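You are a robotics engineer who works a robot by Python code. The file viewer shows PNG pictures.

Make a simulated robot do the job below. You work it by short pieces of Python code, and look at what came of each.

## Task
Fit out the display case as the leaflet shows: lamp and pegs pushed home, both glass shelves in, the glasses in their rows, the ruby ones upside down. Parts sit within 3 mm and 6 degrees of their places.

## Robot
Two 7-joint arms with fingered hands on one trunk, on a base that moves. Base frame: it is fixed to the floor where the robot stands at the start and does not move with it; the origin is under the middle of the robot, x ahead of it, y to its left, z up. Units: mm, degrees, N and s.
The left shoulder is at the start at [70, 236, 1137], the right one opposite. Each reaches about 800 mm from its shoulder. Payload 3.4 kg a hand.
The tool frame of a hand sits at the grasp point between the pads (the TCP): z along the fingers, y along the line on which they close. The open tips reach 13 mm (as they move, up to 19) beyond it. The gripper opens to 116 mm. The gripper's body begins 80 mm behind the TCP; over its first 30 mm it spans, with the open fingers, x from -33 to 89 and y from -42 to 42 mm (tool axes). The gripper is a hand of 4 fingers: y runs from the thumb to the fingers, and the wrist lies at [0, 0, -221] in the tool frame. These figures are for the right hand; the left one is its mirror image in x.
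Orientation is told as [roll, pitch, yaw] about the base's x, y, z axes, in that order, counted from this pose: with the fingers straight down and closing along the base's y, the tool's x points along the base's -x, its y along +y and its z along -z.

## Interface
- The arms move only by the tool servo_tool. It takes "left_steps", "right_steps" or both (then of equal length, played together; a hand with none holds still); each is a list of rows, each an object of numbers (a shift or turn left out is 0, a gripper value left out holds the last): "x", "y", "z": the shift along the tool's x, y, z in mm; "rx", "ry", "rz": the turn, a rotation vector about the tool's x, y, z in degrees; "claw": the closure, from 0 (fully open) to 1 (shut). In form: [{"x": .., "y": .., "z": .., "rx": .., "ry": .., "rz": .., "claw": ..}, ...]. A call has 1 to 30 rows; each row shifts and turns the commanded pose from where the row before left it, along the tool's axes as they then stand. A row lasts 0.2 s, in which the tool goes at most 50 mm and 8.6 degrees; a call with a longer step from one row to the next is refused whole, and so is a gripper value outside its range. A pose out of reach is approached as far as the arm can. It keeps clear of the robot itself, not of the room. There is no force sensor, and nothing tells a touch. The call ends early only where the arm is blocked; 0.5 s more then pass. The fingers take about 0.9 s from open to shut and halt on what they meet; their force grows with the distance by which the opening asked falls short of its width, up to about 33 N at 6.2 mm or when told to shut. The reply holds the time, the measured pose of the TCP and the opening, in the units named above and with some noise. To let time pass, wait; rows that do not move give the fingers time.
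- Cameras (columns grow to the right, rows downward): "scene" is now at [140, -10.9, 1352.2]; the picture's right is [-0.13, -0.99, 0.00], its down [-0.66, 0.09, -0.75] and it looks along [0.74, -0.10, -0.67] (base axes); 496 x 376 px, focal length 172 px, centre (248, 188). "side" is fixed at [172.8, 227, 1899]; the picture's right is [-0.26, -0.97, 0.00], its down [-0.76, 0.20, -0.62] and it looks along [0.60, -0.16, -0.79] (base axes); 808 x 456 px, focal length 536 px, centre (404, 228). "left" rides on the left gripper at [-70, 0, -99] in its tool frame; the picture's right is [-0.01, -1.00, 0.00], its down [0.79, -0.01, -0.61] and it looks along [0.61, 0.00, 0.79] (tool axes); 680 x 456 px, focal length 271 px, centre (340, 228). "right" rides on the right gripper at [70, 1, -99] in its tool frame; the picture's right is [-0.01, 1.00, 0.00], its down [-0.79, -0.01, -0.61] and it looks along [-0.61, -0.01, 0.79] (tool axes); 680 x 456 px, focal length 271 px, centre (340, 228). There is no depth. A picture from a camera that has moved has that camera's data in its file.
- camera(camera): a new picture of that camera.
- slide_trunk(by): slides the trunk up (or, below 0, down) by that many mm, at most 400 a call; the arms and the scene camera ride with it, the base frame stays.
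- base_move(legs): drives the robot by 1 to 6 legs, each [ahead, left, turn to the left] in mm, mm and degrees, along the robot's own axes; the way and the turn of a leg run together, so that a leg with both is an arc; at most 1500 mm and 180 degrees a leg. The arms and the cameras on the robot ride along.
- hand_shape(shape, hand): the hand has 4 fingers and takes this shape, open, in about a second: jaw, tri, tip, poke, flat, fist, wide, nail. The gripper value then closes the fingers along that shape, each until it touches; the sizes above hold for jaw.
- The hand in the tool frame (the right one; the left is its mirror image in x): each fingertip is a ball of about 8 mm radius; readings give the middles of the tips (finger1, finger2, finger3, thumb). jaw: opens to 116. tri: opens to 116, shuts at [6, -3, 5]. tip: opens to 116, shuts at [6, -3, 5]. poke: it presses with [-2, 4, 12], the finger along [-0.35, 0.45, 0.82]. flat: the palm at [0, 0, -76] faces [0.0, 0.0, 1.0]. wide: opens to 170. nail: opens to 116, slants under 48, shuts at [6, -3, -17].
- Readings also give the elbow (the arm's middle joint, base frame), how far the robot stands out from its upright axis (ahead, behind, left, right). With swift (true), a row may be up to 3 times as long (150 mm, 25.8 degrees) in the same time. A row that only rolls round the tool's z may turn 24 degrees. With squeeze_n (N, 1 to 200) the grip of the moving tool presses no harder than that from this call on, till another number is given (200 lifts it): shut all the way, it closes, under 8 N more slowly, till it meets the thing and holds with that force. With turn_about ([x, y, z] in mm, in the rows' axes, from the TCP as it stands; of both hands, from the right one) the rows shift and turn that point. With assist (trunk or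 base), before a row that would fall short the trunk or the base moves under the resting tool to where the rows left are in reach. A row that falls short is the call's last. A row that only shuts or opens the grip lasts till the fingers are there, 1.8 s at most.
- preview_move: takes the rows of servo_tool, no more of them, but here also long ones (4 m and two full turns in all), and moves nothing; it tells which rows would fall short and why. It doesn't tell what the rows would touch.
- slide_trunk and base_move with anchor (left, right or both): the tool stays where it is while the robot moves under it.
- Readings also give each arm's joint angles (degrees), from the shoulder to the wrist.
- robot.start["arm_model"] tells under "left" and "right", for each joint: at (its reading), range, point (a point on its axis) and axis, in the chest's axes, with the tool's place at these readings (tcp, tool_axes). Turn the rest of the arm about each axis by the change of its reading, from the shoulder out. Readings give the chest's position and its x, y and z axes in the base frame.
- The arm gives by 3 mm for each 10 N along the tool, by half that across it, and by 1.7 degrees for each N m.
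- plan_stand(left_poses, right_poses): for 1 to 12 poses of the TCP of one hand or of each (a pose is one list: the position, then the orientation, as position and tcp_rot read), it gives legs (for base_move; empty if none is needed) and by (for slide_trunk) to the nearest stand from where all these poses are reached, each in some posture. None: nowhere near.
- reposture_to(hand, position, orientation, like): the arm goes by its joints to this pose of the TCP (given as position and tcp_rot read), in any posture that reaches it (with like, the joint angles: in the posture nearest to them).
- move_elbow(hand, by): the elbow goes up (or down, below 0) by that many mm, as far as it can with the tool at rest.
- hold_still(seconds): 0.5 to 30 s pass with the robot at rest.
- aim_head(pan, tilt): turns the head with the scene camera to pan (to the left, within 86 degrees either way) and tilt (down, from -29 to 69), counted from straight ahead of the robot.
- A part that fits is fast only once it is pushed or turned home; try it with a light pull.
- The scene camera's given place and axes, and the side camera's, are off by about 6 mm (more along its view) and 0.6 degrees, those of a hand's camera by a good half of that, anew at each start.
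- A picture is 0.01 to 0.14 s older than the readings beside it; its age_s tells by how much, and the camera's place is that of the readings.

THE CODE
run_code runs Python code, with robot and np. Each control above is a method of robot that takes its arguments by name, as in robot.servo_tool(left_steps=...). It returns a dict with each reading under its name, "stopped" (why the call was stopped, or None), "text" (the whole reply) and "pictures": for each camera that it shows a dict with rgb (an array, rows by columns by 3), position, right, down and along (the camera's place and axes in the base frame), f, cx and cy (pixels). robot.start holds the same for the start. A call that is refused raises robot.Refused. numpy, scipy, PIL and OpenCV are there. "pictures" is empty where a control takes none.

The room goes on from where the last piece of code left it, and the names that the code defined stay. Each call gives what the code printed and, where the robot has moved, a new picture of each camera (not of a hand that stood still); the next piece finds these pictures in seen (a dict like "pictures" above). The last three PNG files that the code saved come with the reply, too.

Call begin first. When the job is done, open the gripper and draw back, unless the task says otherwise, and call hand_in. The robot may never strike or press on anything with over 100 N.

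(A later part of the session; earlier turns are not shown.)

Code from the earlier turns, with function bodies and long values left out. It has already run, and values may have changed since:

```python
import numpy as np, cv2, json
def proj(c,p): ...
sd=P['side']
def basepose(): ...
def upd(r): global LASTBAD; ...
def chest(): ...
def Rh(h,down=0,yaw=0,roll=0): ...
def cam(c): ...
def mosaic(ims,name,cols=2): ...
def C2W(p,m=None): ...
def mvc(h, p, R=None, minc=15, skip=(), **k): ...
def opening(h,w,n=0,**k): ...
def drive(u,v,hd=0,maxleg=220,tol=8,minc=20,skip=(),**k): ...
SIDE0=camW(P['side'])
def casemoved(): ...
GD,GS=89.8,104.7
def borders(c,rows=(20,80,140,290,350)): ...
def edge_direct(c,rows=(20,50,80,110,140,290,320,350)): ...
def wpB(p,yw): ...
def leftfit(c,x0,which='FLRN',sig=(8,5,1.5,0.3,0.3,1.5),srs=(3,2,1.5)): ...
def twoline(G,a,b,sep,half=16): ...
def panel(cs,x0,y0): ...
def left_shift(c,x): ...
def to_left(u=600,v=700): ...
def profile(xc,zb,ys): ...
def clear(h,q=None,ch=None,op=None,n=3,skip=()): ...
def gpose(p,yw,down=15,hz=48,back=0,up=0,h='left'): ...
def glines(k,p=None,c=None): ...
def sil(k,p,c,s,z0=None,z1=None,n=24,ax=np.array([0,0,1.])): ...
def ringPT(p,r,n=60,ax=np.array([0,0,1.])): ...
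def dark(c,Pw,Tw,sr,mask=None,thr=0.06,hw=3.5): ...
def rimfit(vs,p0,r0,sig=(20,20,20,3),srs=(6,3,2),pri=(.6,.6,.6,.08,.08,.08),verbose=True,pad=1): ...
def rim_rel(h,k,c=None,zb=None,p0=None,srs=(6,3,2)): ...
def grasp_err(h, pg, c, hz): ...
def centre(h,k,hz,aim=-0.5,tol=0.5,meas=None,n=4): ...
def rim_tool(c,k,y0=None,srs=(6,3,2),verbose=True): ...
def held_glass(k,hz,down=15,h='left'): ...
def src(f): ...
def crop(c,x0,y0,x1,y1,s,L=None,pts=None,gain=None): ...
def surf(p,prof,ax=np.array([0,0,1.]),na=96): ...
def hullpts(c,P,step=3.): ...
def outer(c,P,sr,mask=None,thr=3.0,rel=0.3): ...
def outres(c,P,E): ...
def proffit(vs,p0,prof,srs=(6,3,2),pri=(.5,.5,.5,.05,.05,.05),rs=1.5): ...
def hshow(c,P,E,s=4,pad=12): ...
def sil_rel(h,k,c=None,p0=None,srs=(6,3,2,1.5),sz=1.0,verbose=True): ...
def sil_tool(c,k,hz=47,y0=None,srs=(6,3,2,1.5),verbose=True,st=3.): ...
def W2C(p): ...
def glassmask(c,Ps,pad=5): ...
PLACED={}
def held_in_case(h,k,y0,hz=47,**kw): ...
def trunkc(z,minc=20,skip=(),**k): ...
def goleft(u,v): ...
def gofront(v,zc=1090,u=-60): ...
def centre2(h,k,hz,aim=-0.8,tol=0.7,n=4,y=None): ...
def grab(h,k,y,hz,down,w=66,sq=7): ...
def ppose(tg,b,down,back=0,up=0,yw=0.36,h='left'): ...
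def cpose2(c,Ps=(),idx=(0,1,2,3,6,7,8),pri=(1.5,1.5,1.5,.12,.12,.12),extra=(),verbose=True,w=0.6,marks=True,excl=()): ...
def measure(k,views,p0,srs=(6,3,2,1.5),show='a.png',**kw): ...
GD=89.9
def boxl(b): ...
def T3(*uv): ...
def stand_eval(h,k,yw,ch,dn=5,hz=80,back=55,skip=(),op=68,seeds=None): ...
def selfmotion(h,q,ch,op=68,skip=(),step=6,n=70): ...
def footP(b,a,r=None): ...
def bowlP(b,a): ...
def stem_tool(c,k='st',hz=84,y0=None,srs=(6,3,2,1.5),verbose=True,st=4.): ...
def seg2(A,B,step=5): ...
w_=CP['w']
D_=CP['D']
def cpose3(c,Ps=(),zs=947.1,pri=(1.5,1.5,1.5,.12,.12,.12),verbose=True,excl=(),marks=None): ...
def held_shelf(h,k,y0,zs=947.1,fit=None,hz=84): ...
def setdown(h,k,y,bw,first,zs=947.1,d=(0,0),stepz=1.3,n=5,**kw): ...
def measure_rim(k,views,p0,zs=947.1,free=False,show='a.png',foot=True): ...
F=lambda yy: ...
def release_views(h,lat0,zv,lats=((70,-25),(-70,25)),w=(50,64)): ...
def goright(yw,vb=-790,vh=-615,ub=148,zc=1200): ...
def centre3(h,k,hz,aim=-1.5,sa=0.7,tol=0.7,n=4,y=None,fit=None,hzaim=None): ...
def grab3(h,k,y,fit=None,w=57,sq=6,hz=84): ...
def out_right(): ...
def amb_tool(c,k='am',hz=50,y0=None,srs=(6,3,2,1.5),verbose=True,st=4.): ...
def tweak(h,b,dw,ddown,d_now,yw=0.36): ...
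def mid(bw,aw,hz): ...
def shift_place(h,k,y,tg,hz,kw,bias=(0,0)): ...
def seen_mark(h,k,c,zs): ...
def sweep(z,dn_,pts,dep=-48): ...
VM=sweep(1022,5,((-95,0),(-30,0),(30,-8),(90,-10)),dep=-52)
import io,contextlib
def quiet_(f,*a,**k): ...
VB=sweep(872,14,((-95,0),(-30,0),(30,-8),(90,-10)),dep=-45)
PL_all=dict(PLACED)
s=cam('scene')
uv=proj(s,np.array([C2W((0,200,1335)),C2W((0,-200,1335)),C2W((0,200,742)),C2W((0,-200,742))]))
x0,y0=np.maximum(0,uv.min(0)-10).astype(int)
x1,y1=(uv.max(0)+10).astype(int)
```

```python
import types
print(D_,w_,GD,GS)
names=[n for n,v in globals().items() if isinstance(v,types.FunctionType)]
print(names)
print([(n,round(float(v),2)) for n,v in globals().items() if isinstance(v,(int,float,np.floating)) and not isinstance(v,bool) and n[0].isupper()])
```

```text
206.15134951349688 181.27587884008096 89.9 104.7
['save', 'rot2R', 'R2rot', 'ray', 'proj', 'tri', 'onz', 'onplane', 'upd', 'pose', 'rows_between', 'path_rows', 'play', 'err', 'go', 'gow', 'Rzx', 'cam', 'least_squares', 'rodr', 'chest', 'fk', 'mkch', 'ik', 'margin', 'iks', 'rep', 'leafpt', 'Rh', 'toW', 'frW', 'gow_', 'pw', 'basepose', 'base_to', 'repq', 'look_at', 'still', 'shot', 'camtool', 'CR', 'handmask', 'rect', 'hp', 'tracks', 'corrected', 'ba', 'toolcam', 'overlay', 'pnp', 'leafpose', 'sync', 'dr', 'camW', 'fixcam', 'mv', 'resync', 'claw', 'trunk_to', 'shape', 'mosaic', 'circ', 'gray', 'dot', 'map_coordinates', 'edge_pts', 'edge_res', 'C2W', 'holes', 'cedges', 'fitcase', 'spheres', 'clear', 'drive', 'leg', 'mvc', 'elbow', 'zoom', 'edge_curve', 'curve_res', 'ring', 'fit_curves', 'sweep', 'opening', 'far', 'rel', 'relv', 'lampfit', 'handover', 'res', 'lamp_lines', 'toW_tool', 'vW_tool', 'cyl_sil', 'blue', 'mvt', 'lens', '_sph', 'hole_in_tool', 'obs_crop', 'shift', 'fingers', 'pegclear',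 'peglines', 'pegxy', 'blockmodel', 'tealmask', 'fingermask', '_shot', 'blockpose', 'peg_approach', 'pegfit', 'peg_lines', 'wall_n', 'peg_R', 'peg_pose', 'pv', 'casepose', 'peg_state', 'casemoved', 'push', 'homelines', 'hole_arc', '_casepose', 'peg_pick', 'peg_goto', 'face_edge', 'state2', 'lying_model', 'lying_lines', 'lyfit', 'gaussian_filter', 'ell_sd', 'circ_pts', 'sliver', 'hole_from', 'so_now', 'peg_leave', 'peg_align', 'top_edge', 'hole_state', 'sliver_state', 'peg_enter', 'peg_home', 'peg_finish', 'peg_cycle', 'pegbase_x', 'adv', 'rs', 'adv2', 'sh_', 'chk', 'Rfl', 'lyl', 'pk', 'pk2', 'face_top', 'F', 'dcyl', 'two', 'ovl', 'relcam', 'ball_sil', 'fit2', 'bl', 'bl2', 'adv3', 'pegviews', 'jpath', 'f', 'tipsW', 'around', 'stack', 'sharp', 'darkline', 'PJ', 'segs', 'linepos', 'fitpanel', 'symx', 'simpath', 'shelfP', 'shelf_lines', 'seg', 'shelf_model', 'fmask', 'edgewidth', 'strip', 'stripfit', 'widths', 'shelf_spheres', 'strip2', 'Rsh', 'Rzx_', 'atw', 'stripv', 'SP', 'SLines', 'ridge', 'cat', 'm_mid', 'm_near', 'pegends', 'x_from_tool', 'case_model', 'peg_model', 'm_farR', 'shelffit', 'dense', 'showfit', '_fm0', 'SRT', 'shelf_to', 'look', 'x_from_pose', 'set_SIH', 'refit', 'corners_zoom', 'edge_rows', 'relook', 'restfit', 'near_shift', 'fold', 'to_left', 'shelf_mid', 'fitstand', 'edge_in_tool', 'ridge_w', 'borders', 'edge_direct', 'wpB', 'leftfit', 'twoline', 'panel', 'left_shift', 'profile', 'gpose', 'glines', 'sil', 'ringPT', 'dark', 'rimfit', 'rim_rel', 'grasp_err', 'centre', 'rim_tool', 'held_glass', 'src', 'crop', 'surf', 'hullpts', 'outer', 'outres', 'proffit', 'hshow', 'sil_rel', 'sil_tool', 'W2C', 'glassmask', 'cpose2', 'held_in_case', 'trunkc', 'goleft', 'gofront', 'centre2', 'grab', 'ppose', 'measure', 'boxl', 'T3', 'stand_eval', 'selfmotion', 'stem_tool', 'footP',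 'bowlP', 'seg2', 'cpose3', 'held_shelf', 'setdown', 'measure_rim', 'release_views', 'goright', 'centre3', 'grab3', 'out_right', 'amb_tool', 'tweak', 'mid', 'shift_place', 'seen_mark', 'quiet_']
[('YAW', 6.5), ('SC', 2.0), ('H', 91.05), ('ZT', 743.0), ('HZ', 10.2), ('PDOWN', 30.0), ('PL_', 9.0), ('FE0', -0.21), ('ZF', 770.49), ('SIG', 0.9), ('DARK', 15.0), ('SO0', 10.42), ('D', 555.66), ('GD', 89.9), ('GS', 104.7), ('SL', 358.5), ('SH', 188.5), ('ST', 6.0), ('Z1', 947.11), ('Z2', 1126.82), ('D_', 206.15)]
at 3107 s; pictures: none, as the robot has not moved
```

```python
b0=basepose()
mvc('left',[b0[0]+560,b0[1]+200,chest()[0][2]-180],Rh('left',15,0),step=20,quiet=True)
drive(-230,b0[1],0,maxleg=300)
trunkc(1250)
opening('left',116);opening('right',116)
upd(robot.aim_head(pan=15,tilt=25))
upd(robot.hold_still(seconds=3))
print(clear('left'),clear('right'),casemoved())
s=cam('scene')
uv=proj(s,np.array([C2W((0,200,1335)),C2W((0,-200,1335)),C2W((0,200,742)),C2W((0,-200,742))]))
x0,y0=np.maximum(0,uv.min(0)-10).astype(int);x1,y1=(uv.max(0)+10).astype(int)
mosaic([crop(s,x0,y0,x1,y1,5,[])],'b.png',cols=1)
from PIL import Image
Image.fromarray(np.vstack([robot.start['pictures']['side']['rgb'],cam('side')['rgb']])).save('a.png')
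```

```text
base [-227.8 -484.3    0. ] legs 1 t 3110.9 clear (115, 'tip', 'shelf1', 'left')
chest [-222.49 -488.15 1249.1 ]
left opening 114.8 [[-18.7, 66.2, 5.0], [18.1, 65.6, 4.5], [19.1, -65.7, 4.6], [-19.4, -66.0, 3.5]]
right opening 115.8 [[18.8, 66.4, 4.9], [-18.4, 65.3, 5.0], [-19.7, -66.0, 4.2], [19.4, -67.4, 4.7]]
[(264, 'tip', 'caseR'), (267, 'tip', 'shelf2'), (287, 'tip', 'caseL')] [(299, 'tip', 'table2'), (300, 'tip', 'plate'), (322, 'tip', 'table')] [[0.0, 0.0], [0.0, 0.0], [0.0, 0.0], [0.0, 0.0]]
at 3119 s; pictures: scene, right, left, side, b.png, a.png
```

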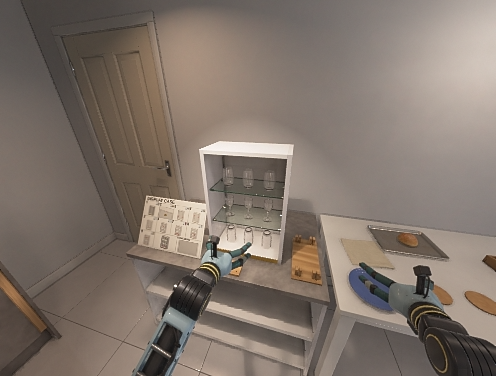

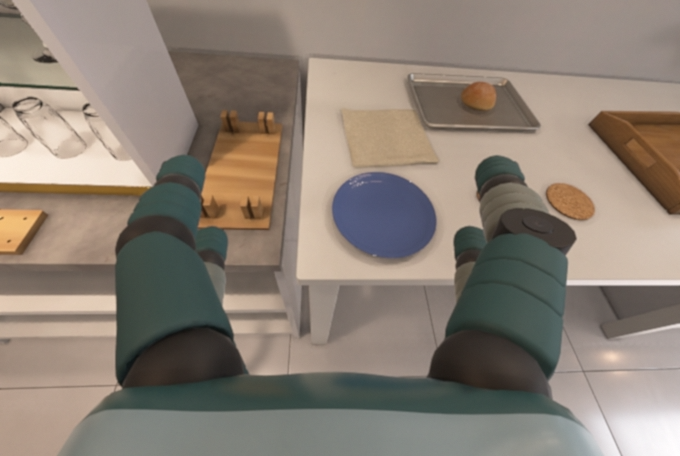

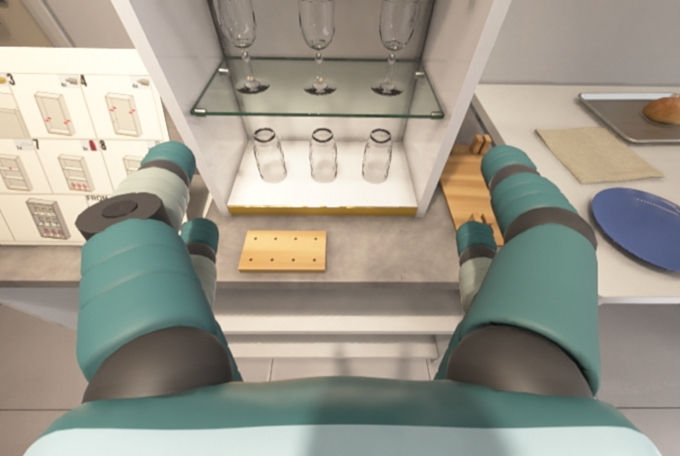

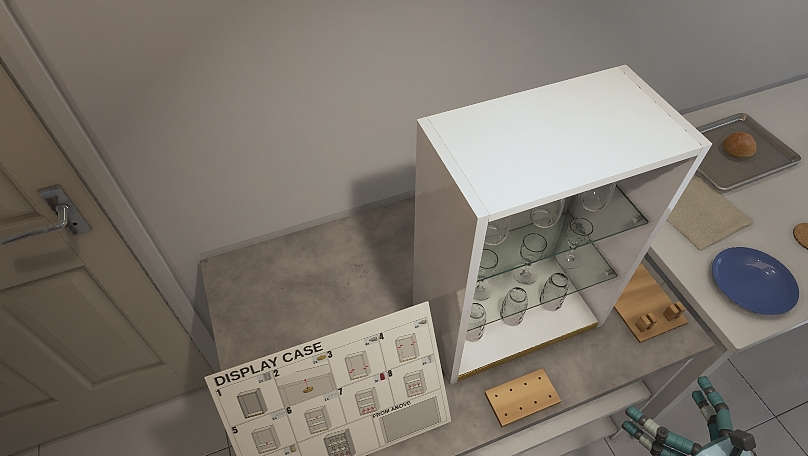

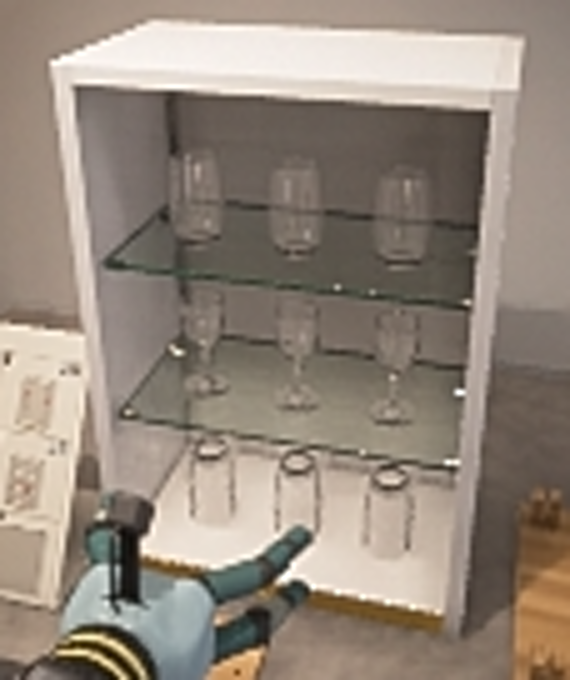

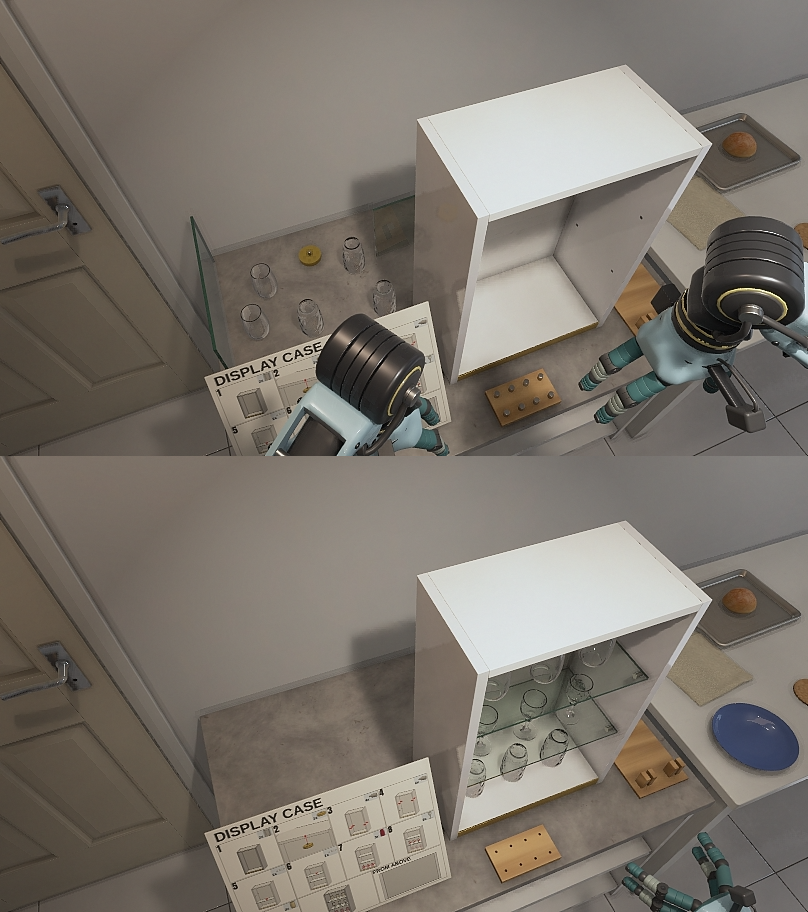

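```python
s0_=robot.start['pictures']['side']['rgb'];sc0=robot.start['pictures']['scene']['rgb']
def up_(im,x0,y0,x1,y1,s): return np.array(Image.fromarray(im[y0:y1,x0:x1]).resize(((x1-x0)*s,(y1-y0)*s),Image.LANCZOS))
Image.fromarray(np.hstack([up_(s0_,170,160,450,400,3),up_(SIDE0['rgb'],170,160,450,400,3)])).save('a.png')
Image.fromarray(up_(sc0,0,0,496,376,3)).save('b.png')
Image.fromarray(np.vstack([SIDE0['rgb'],sd['rgb']]) if sd['rgb'].shape==SIDE0['rgb'].shape else SIDE0['rgb']).save('c.png')
```

```text
at 3119 s; pictures: a.png, b.png, c.png
```

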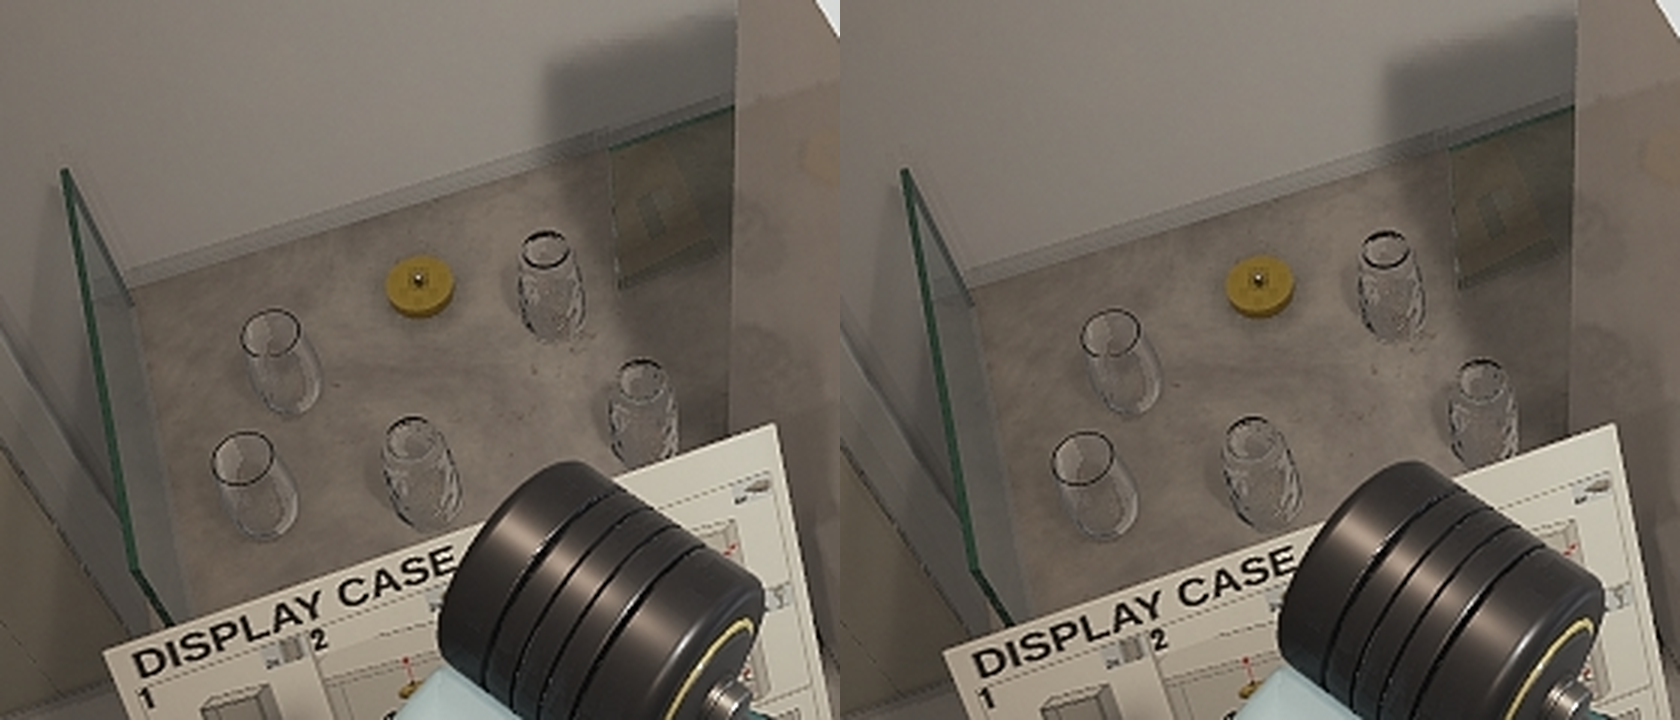

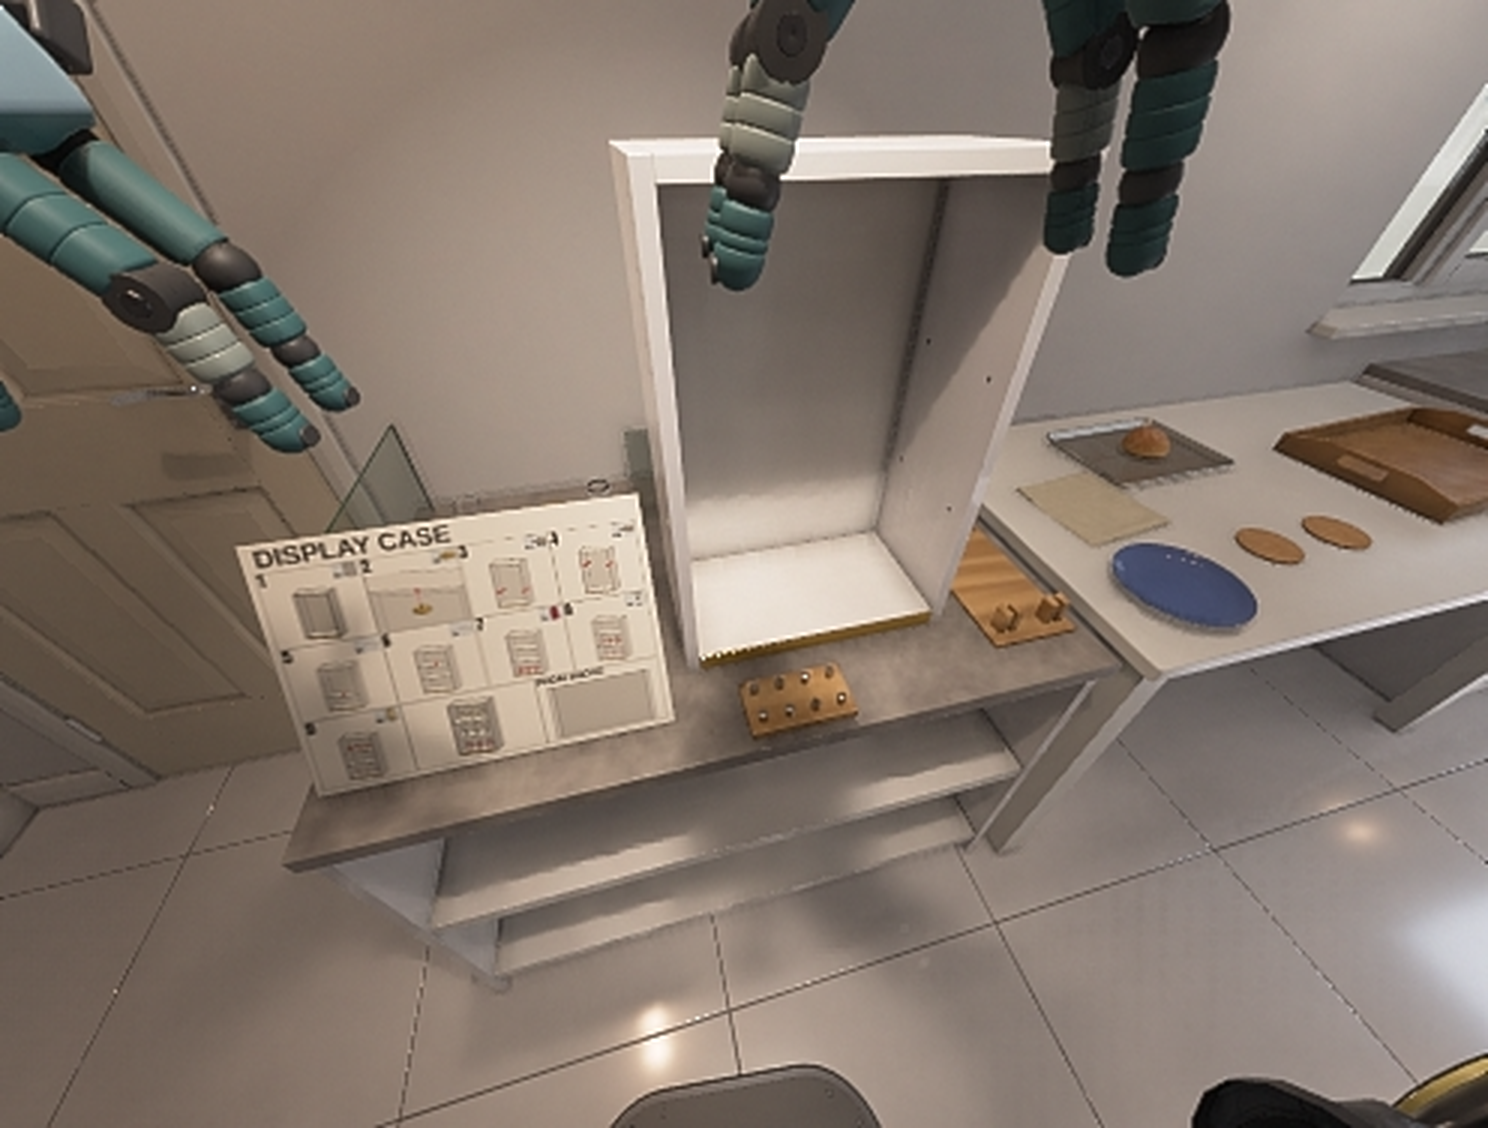

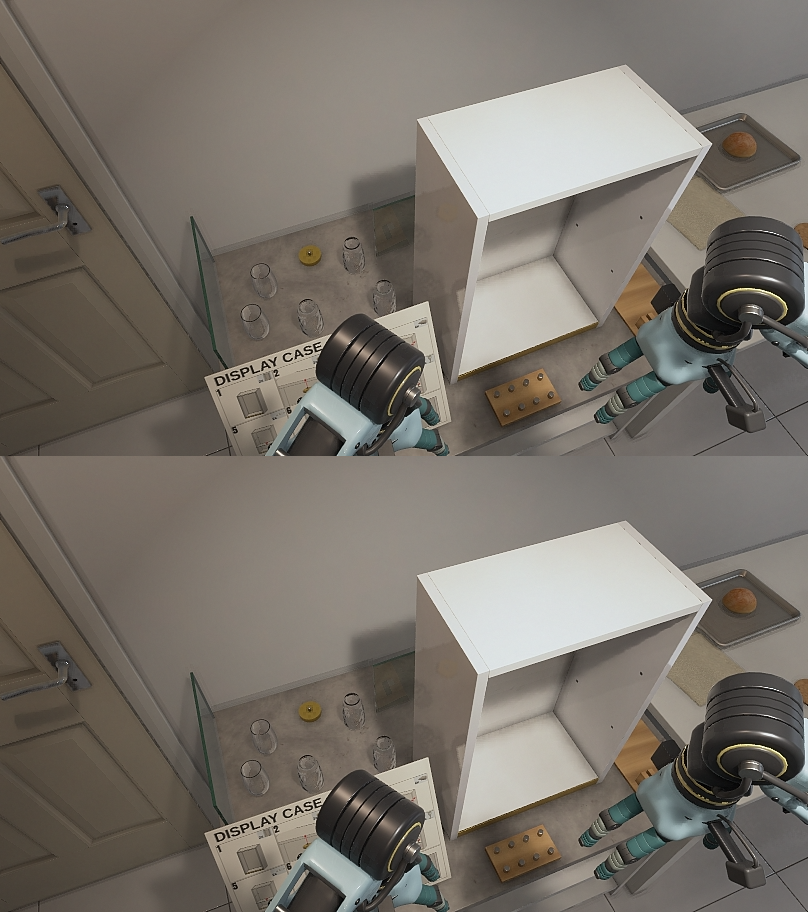

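Request:
hand_in()

```text
Handed in.
```

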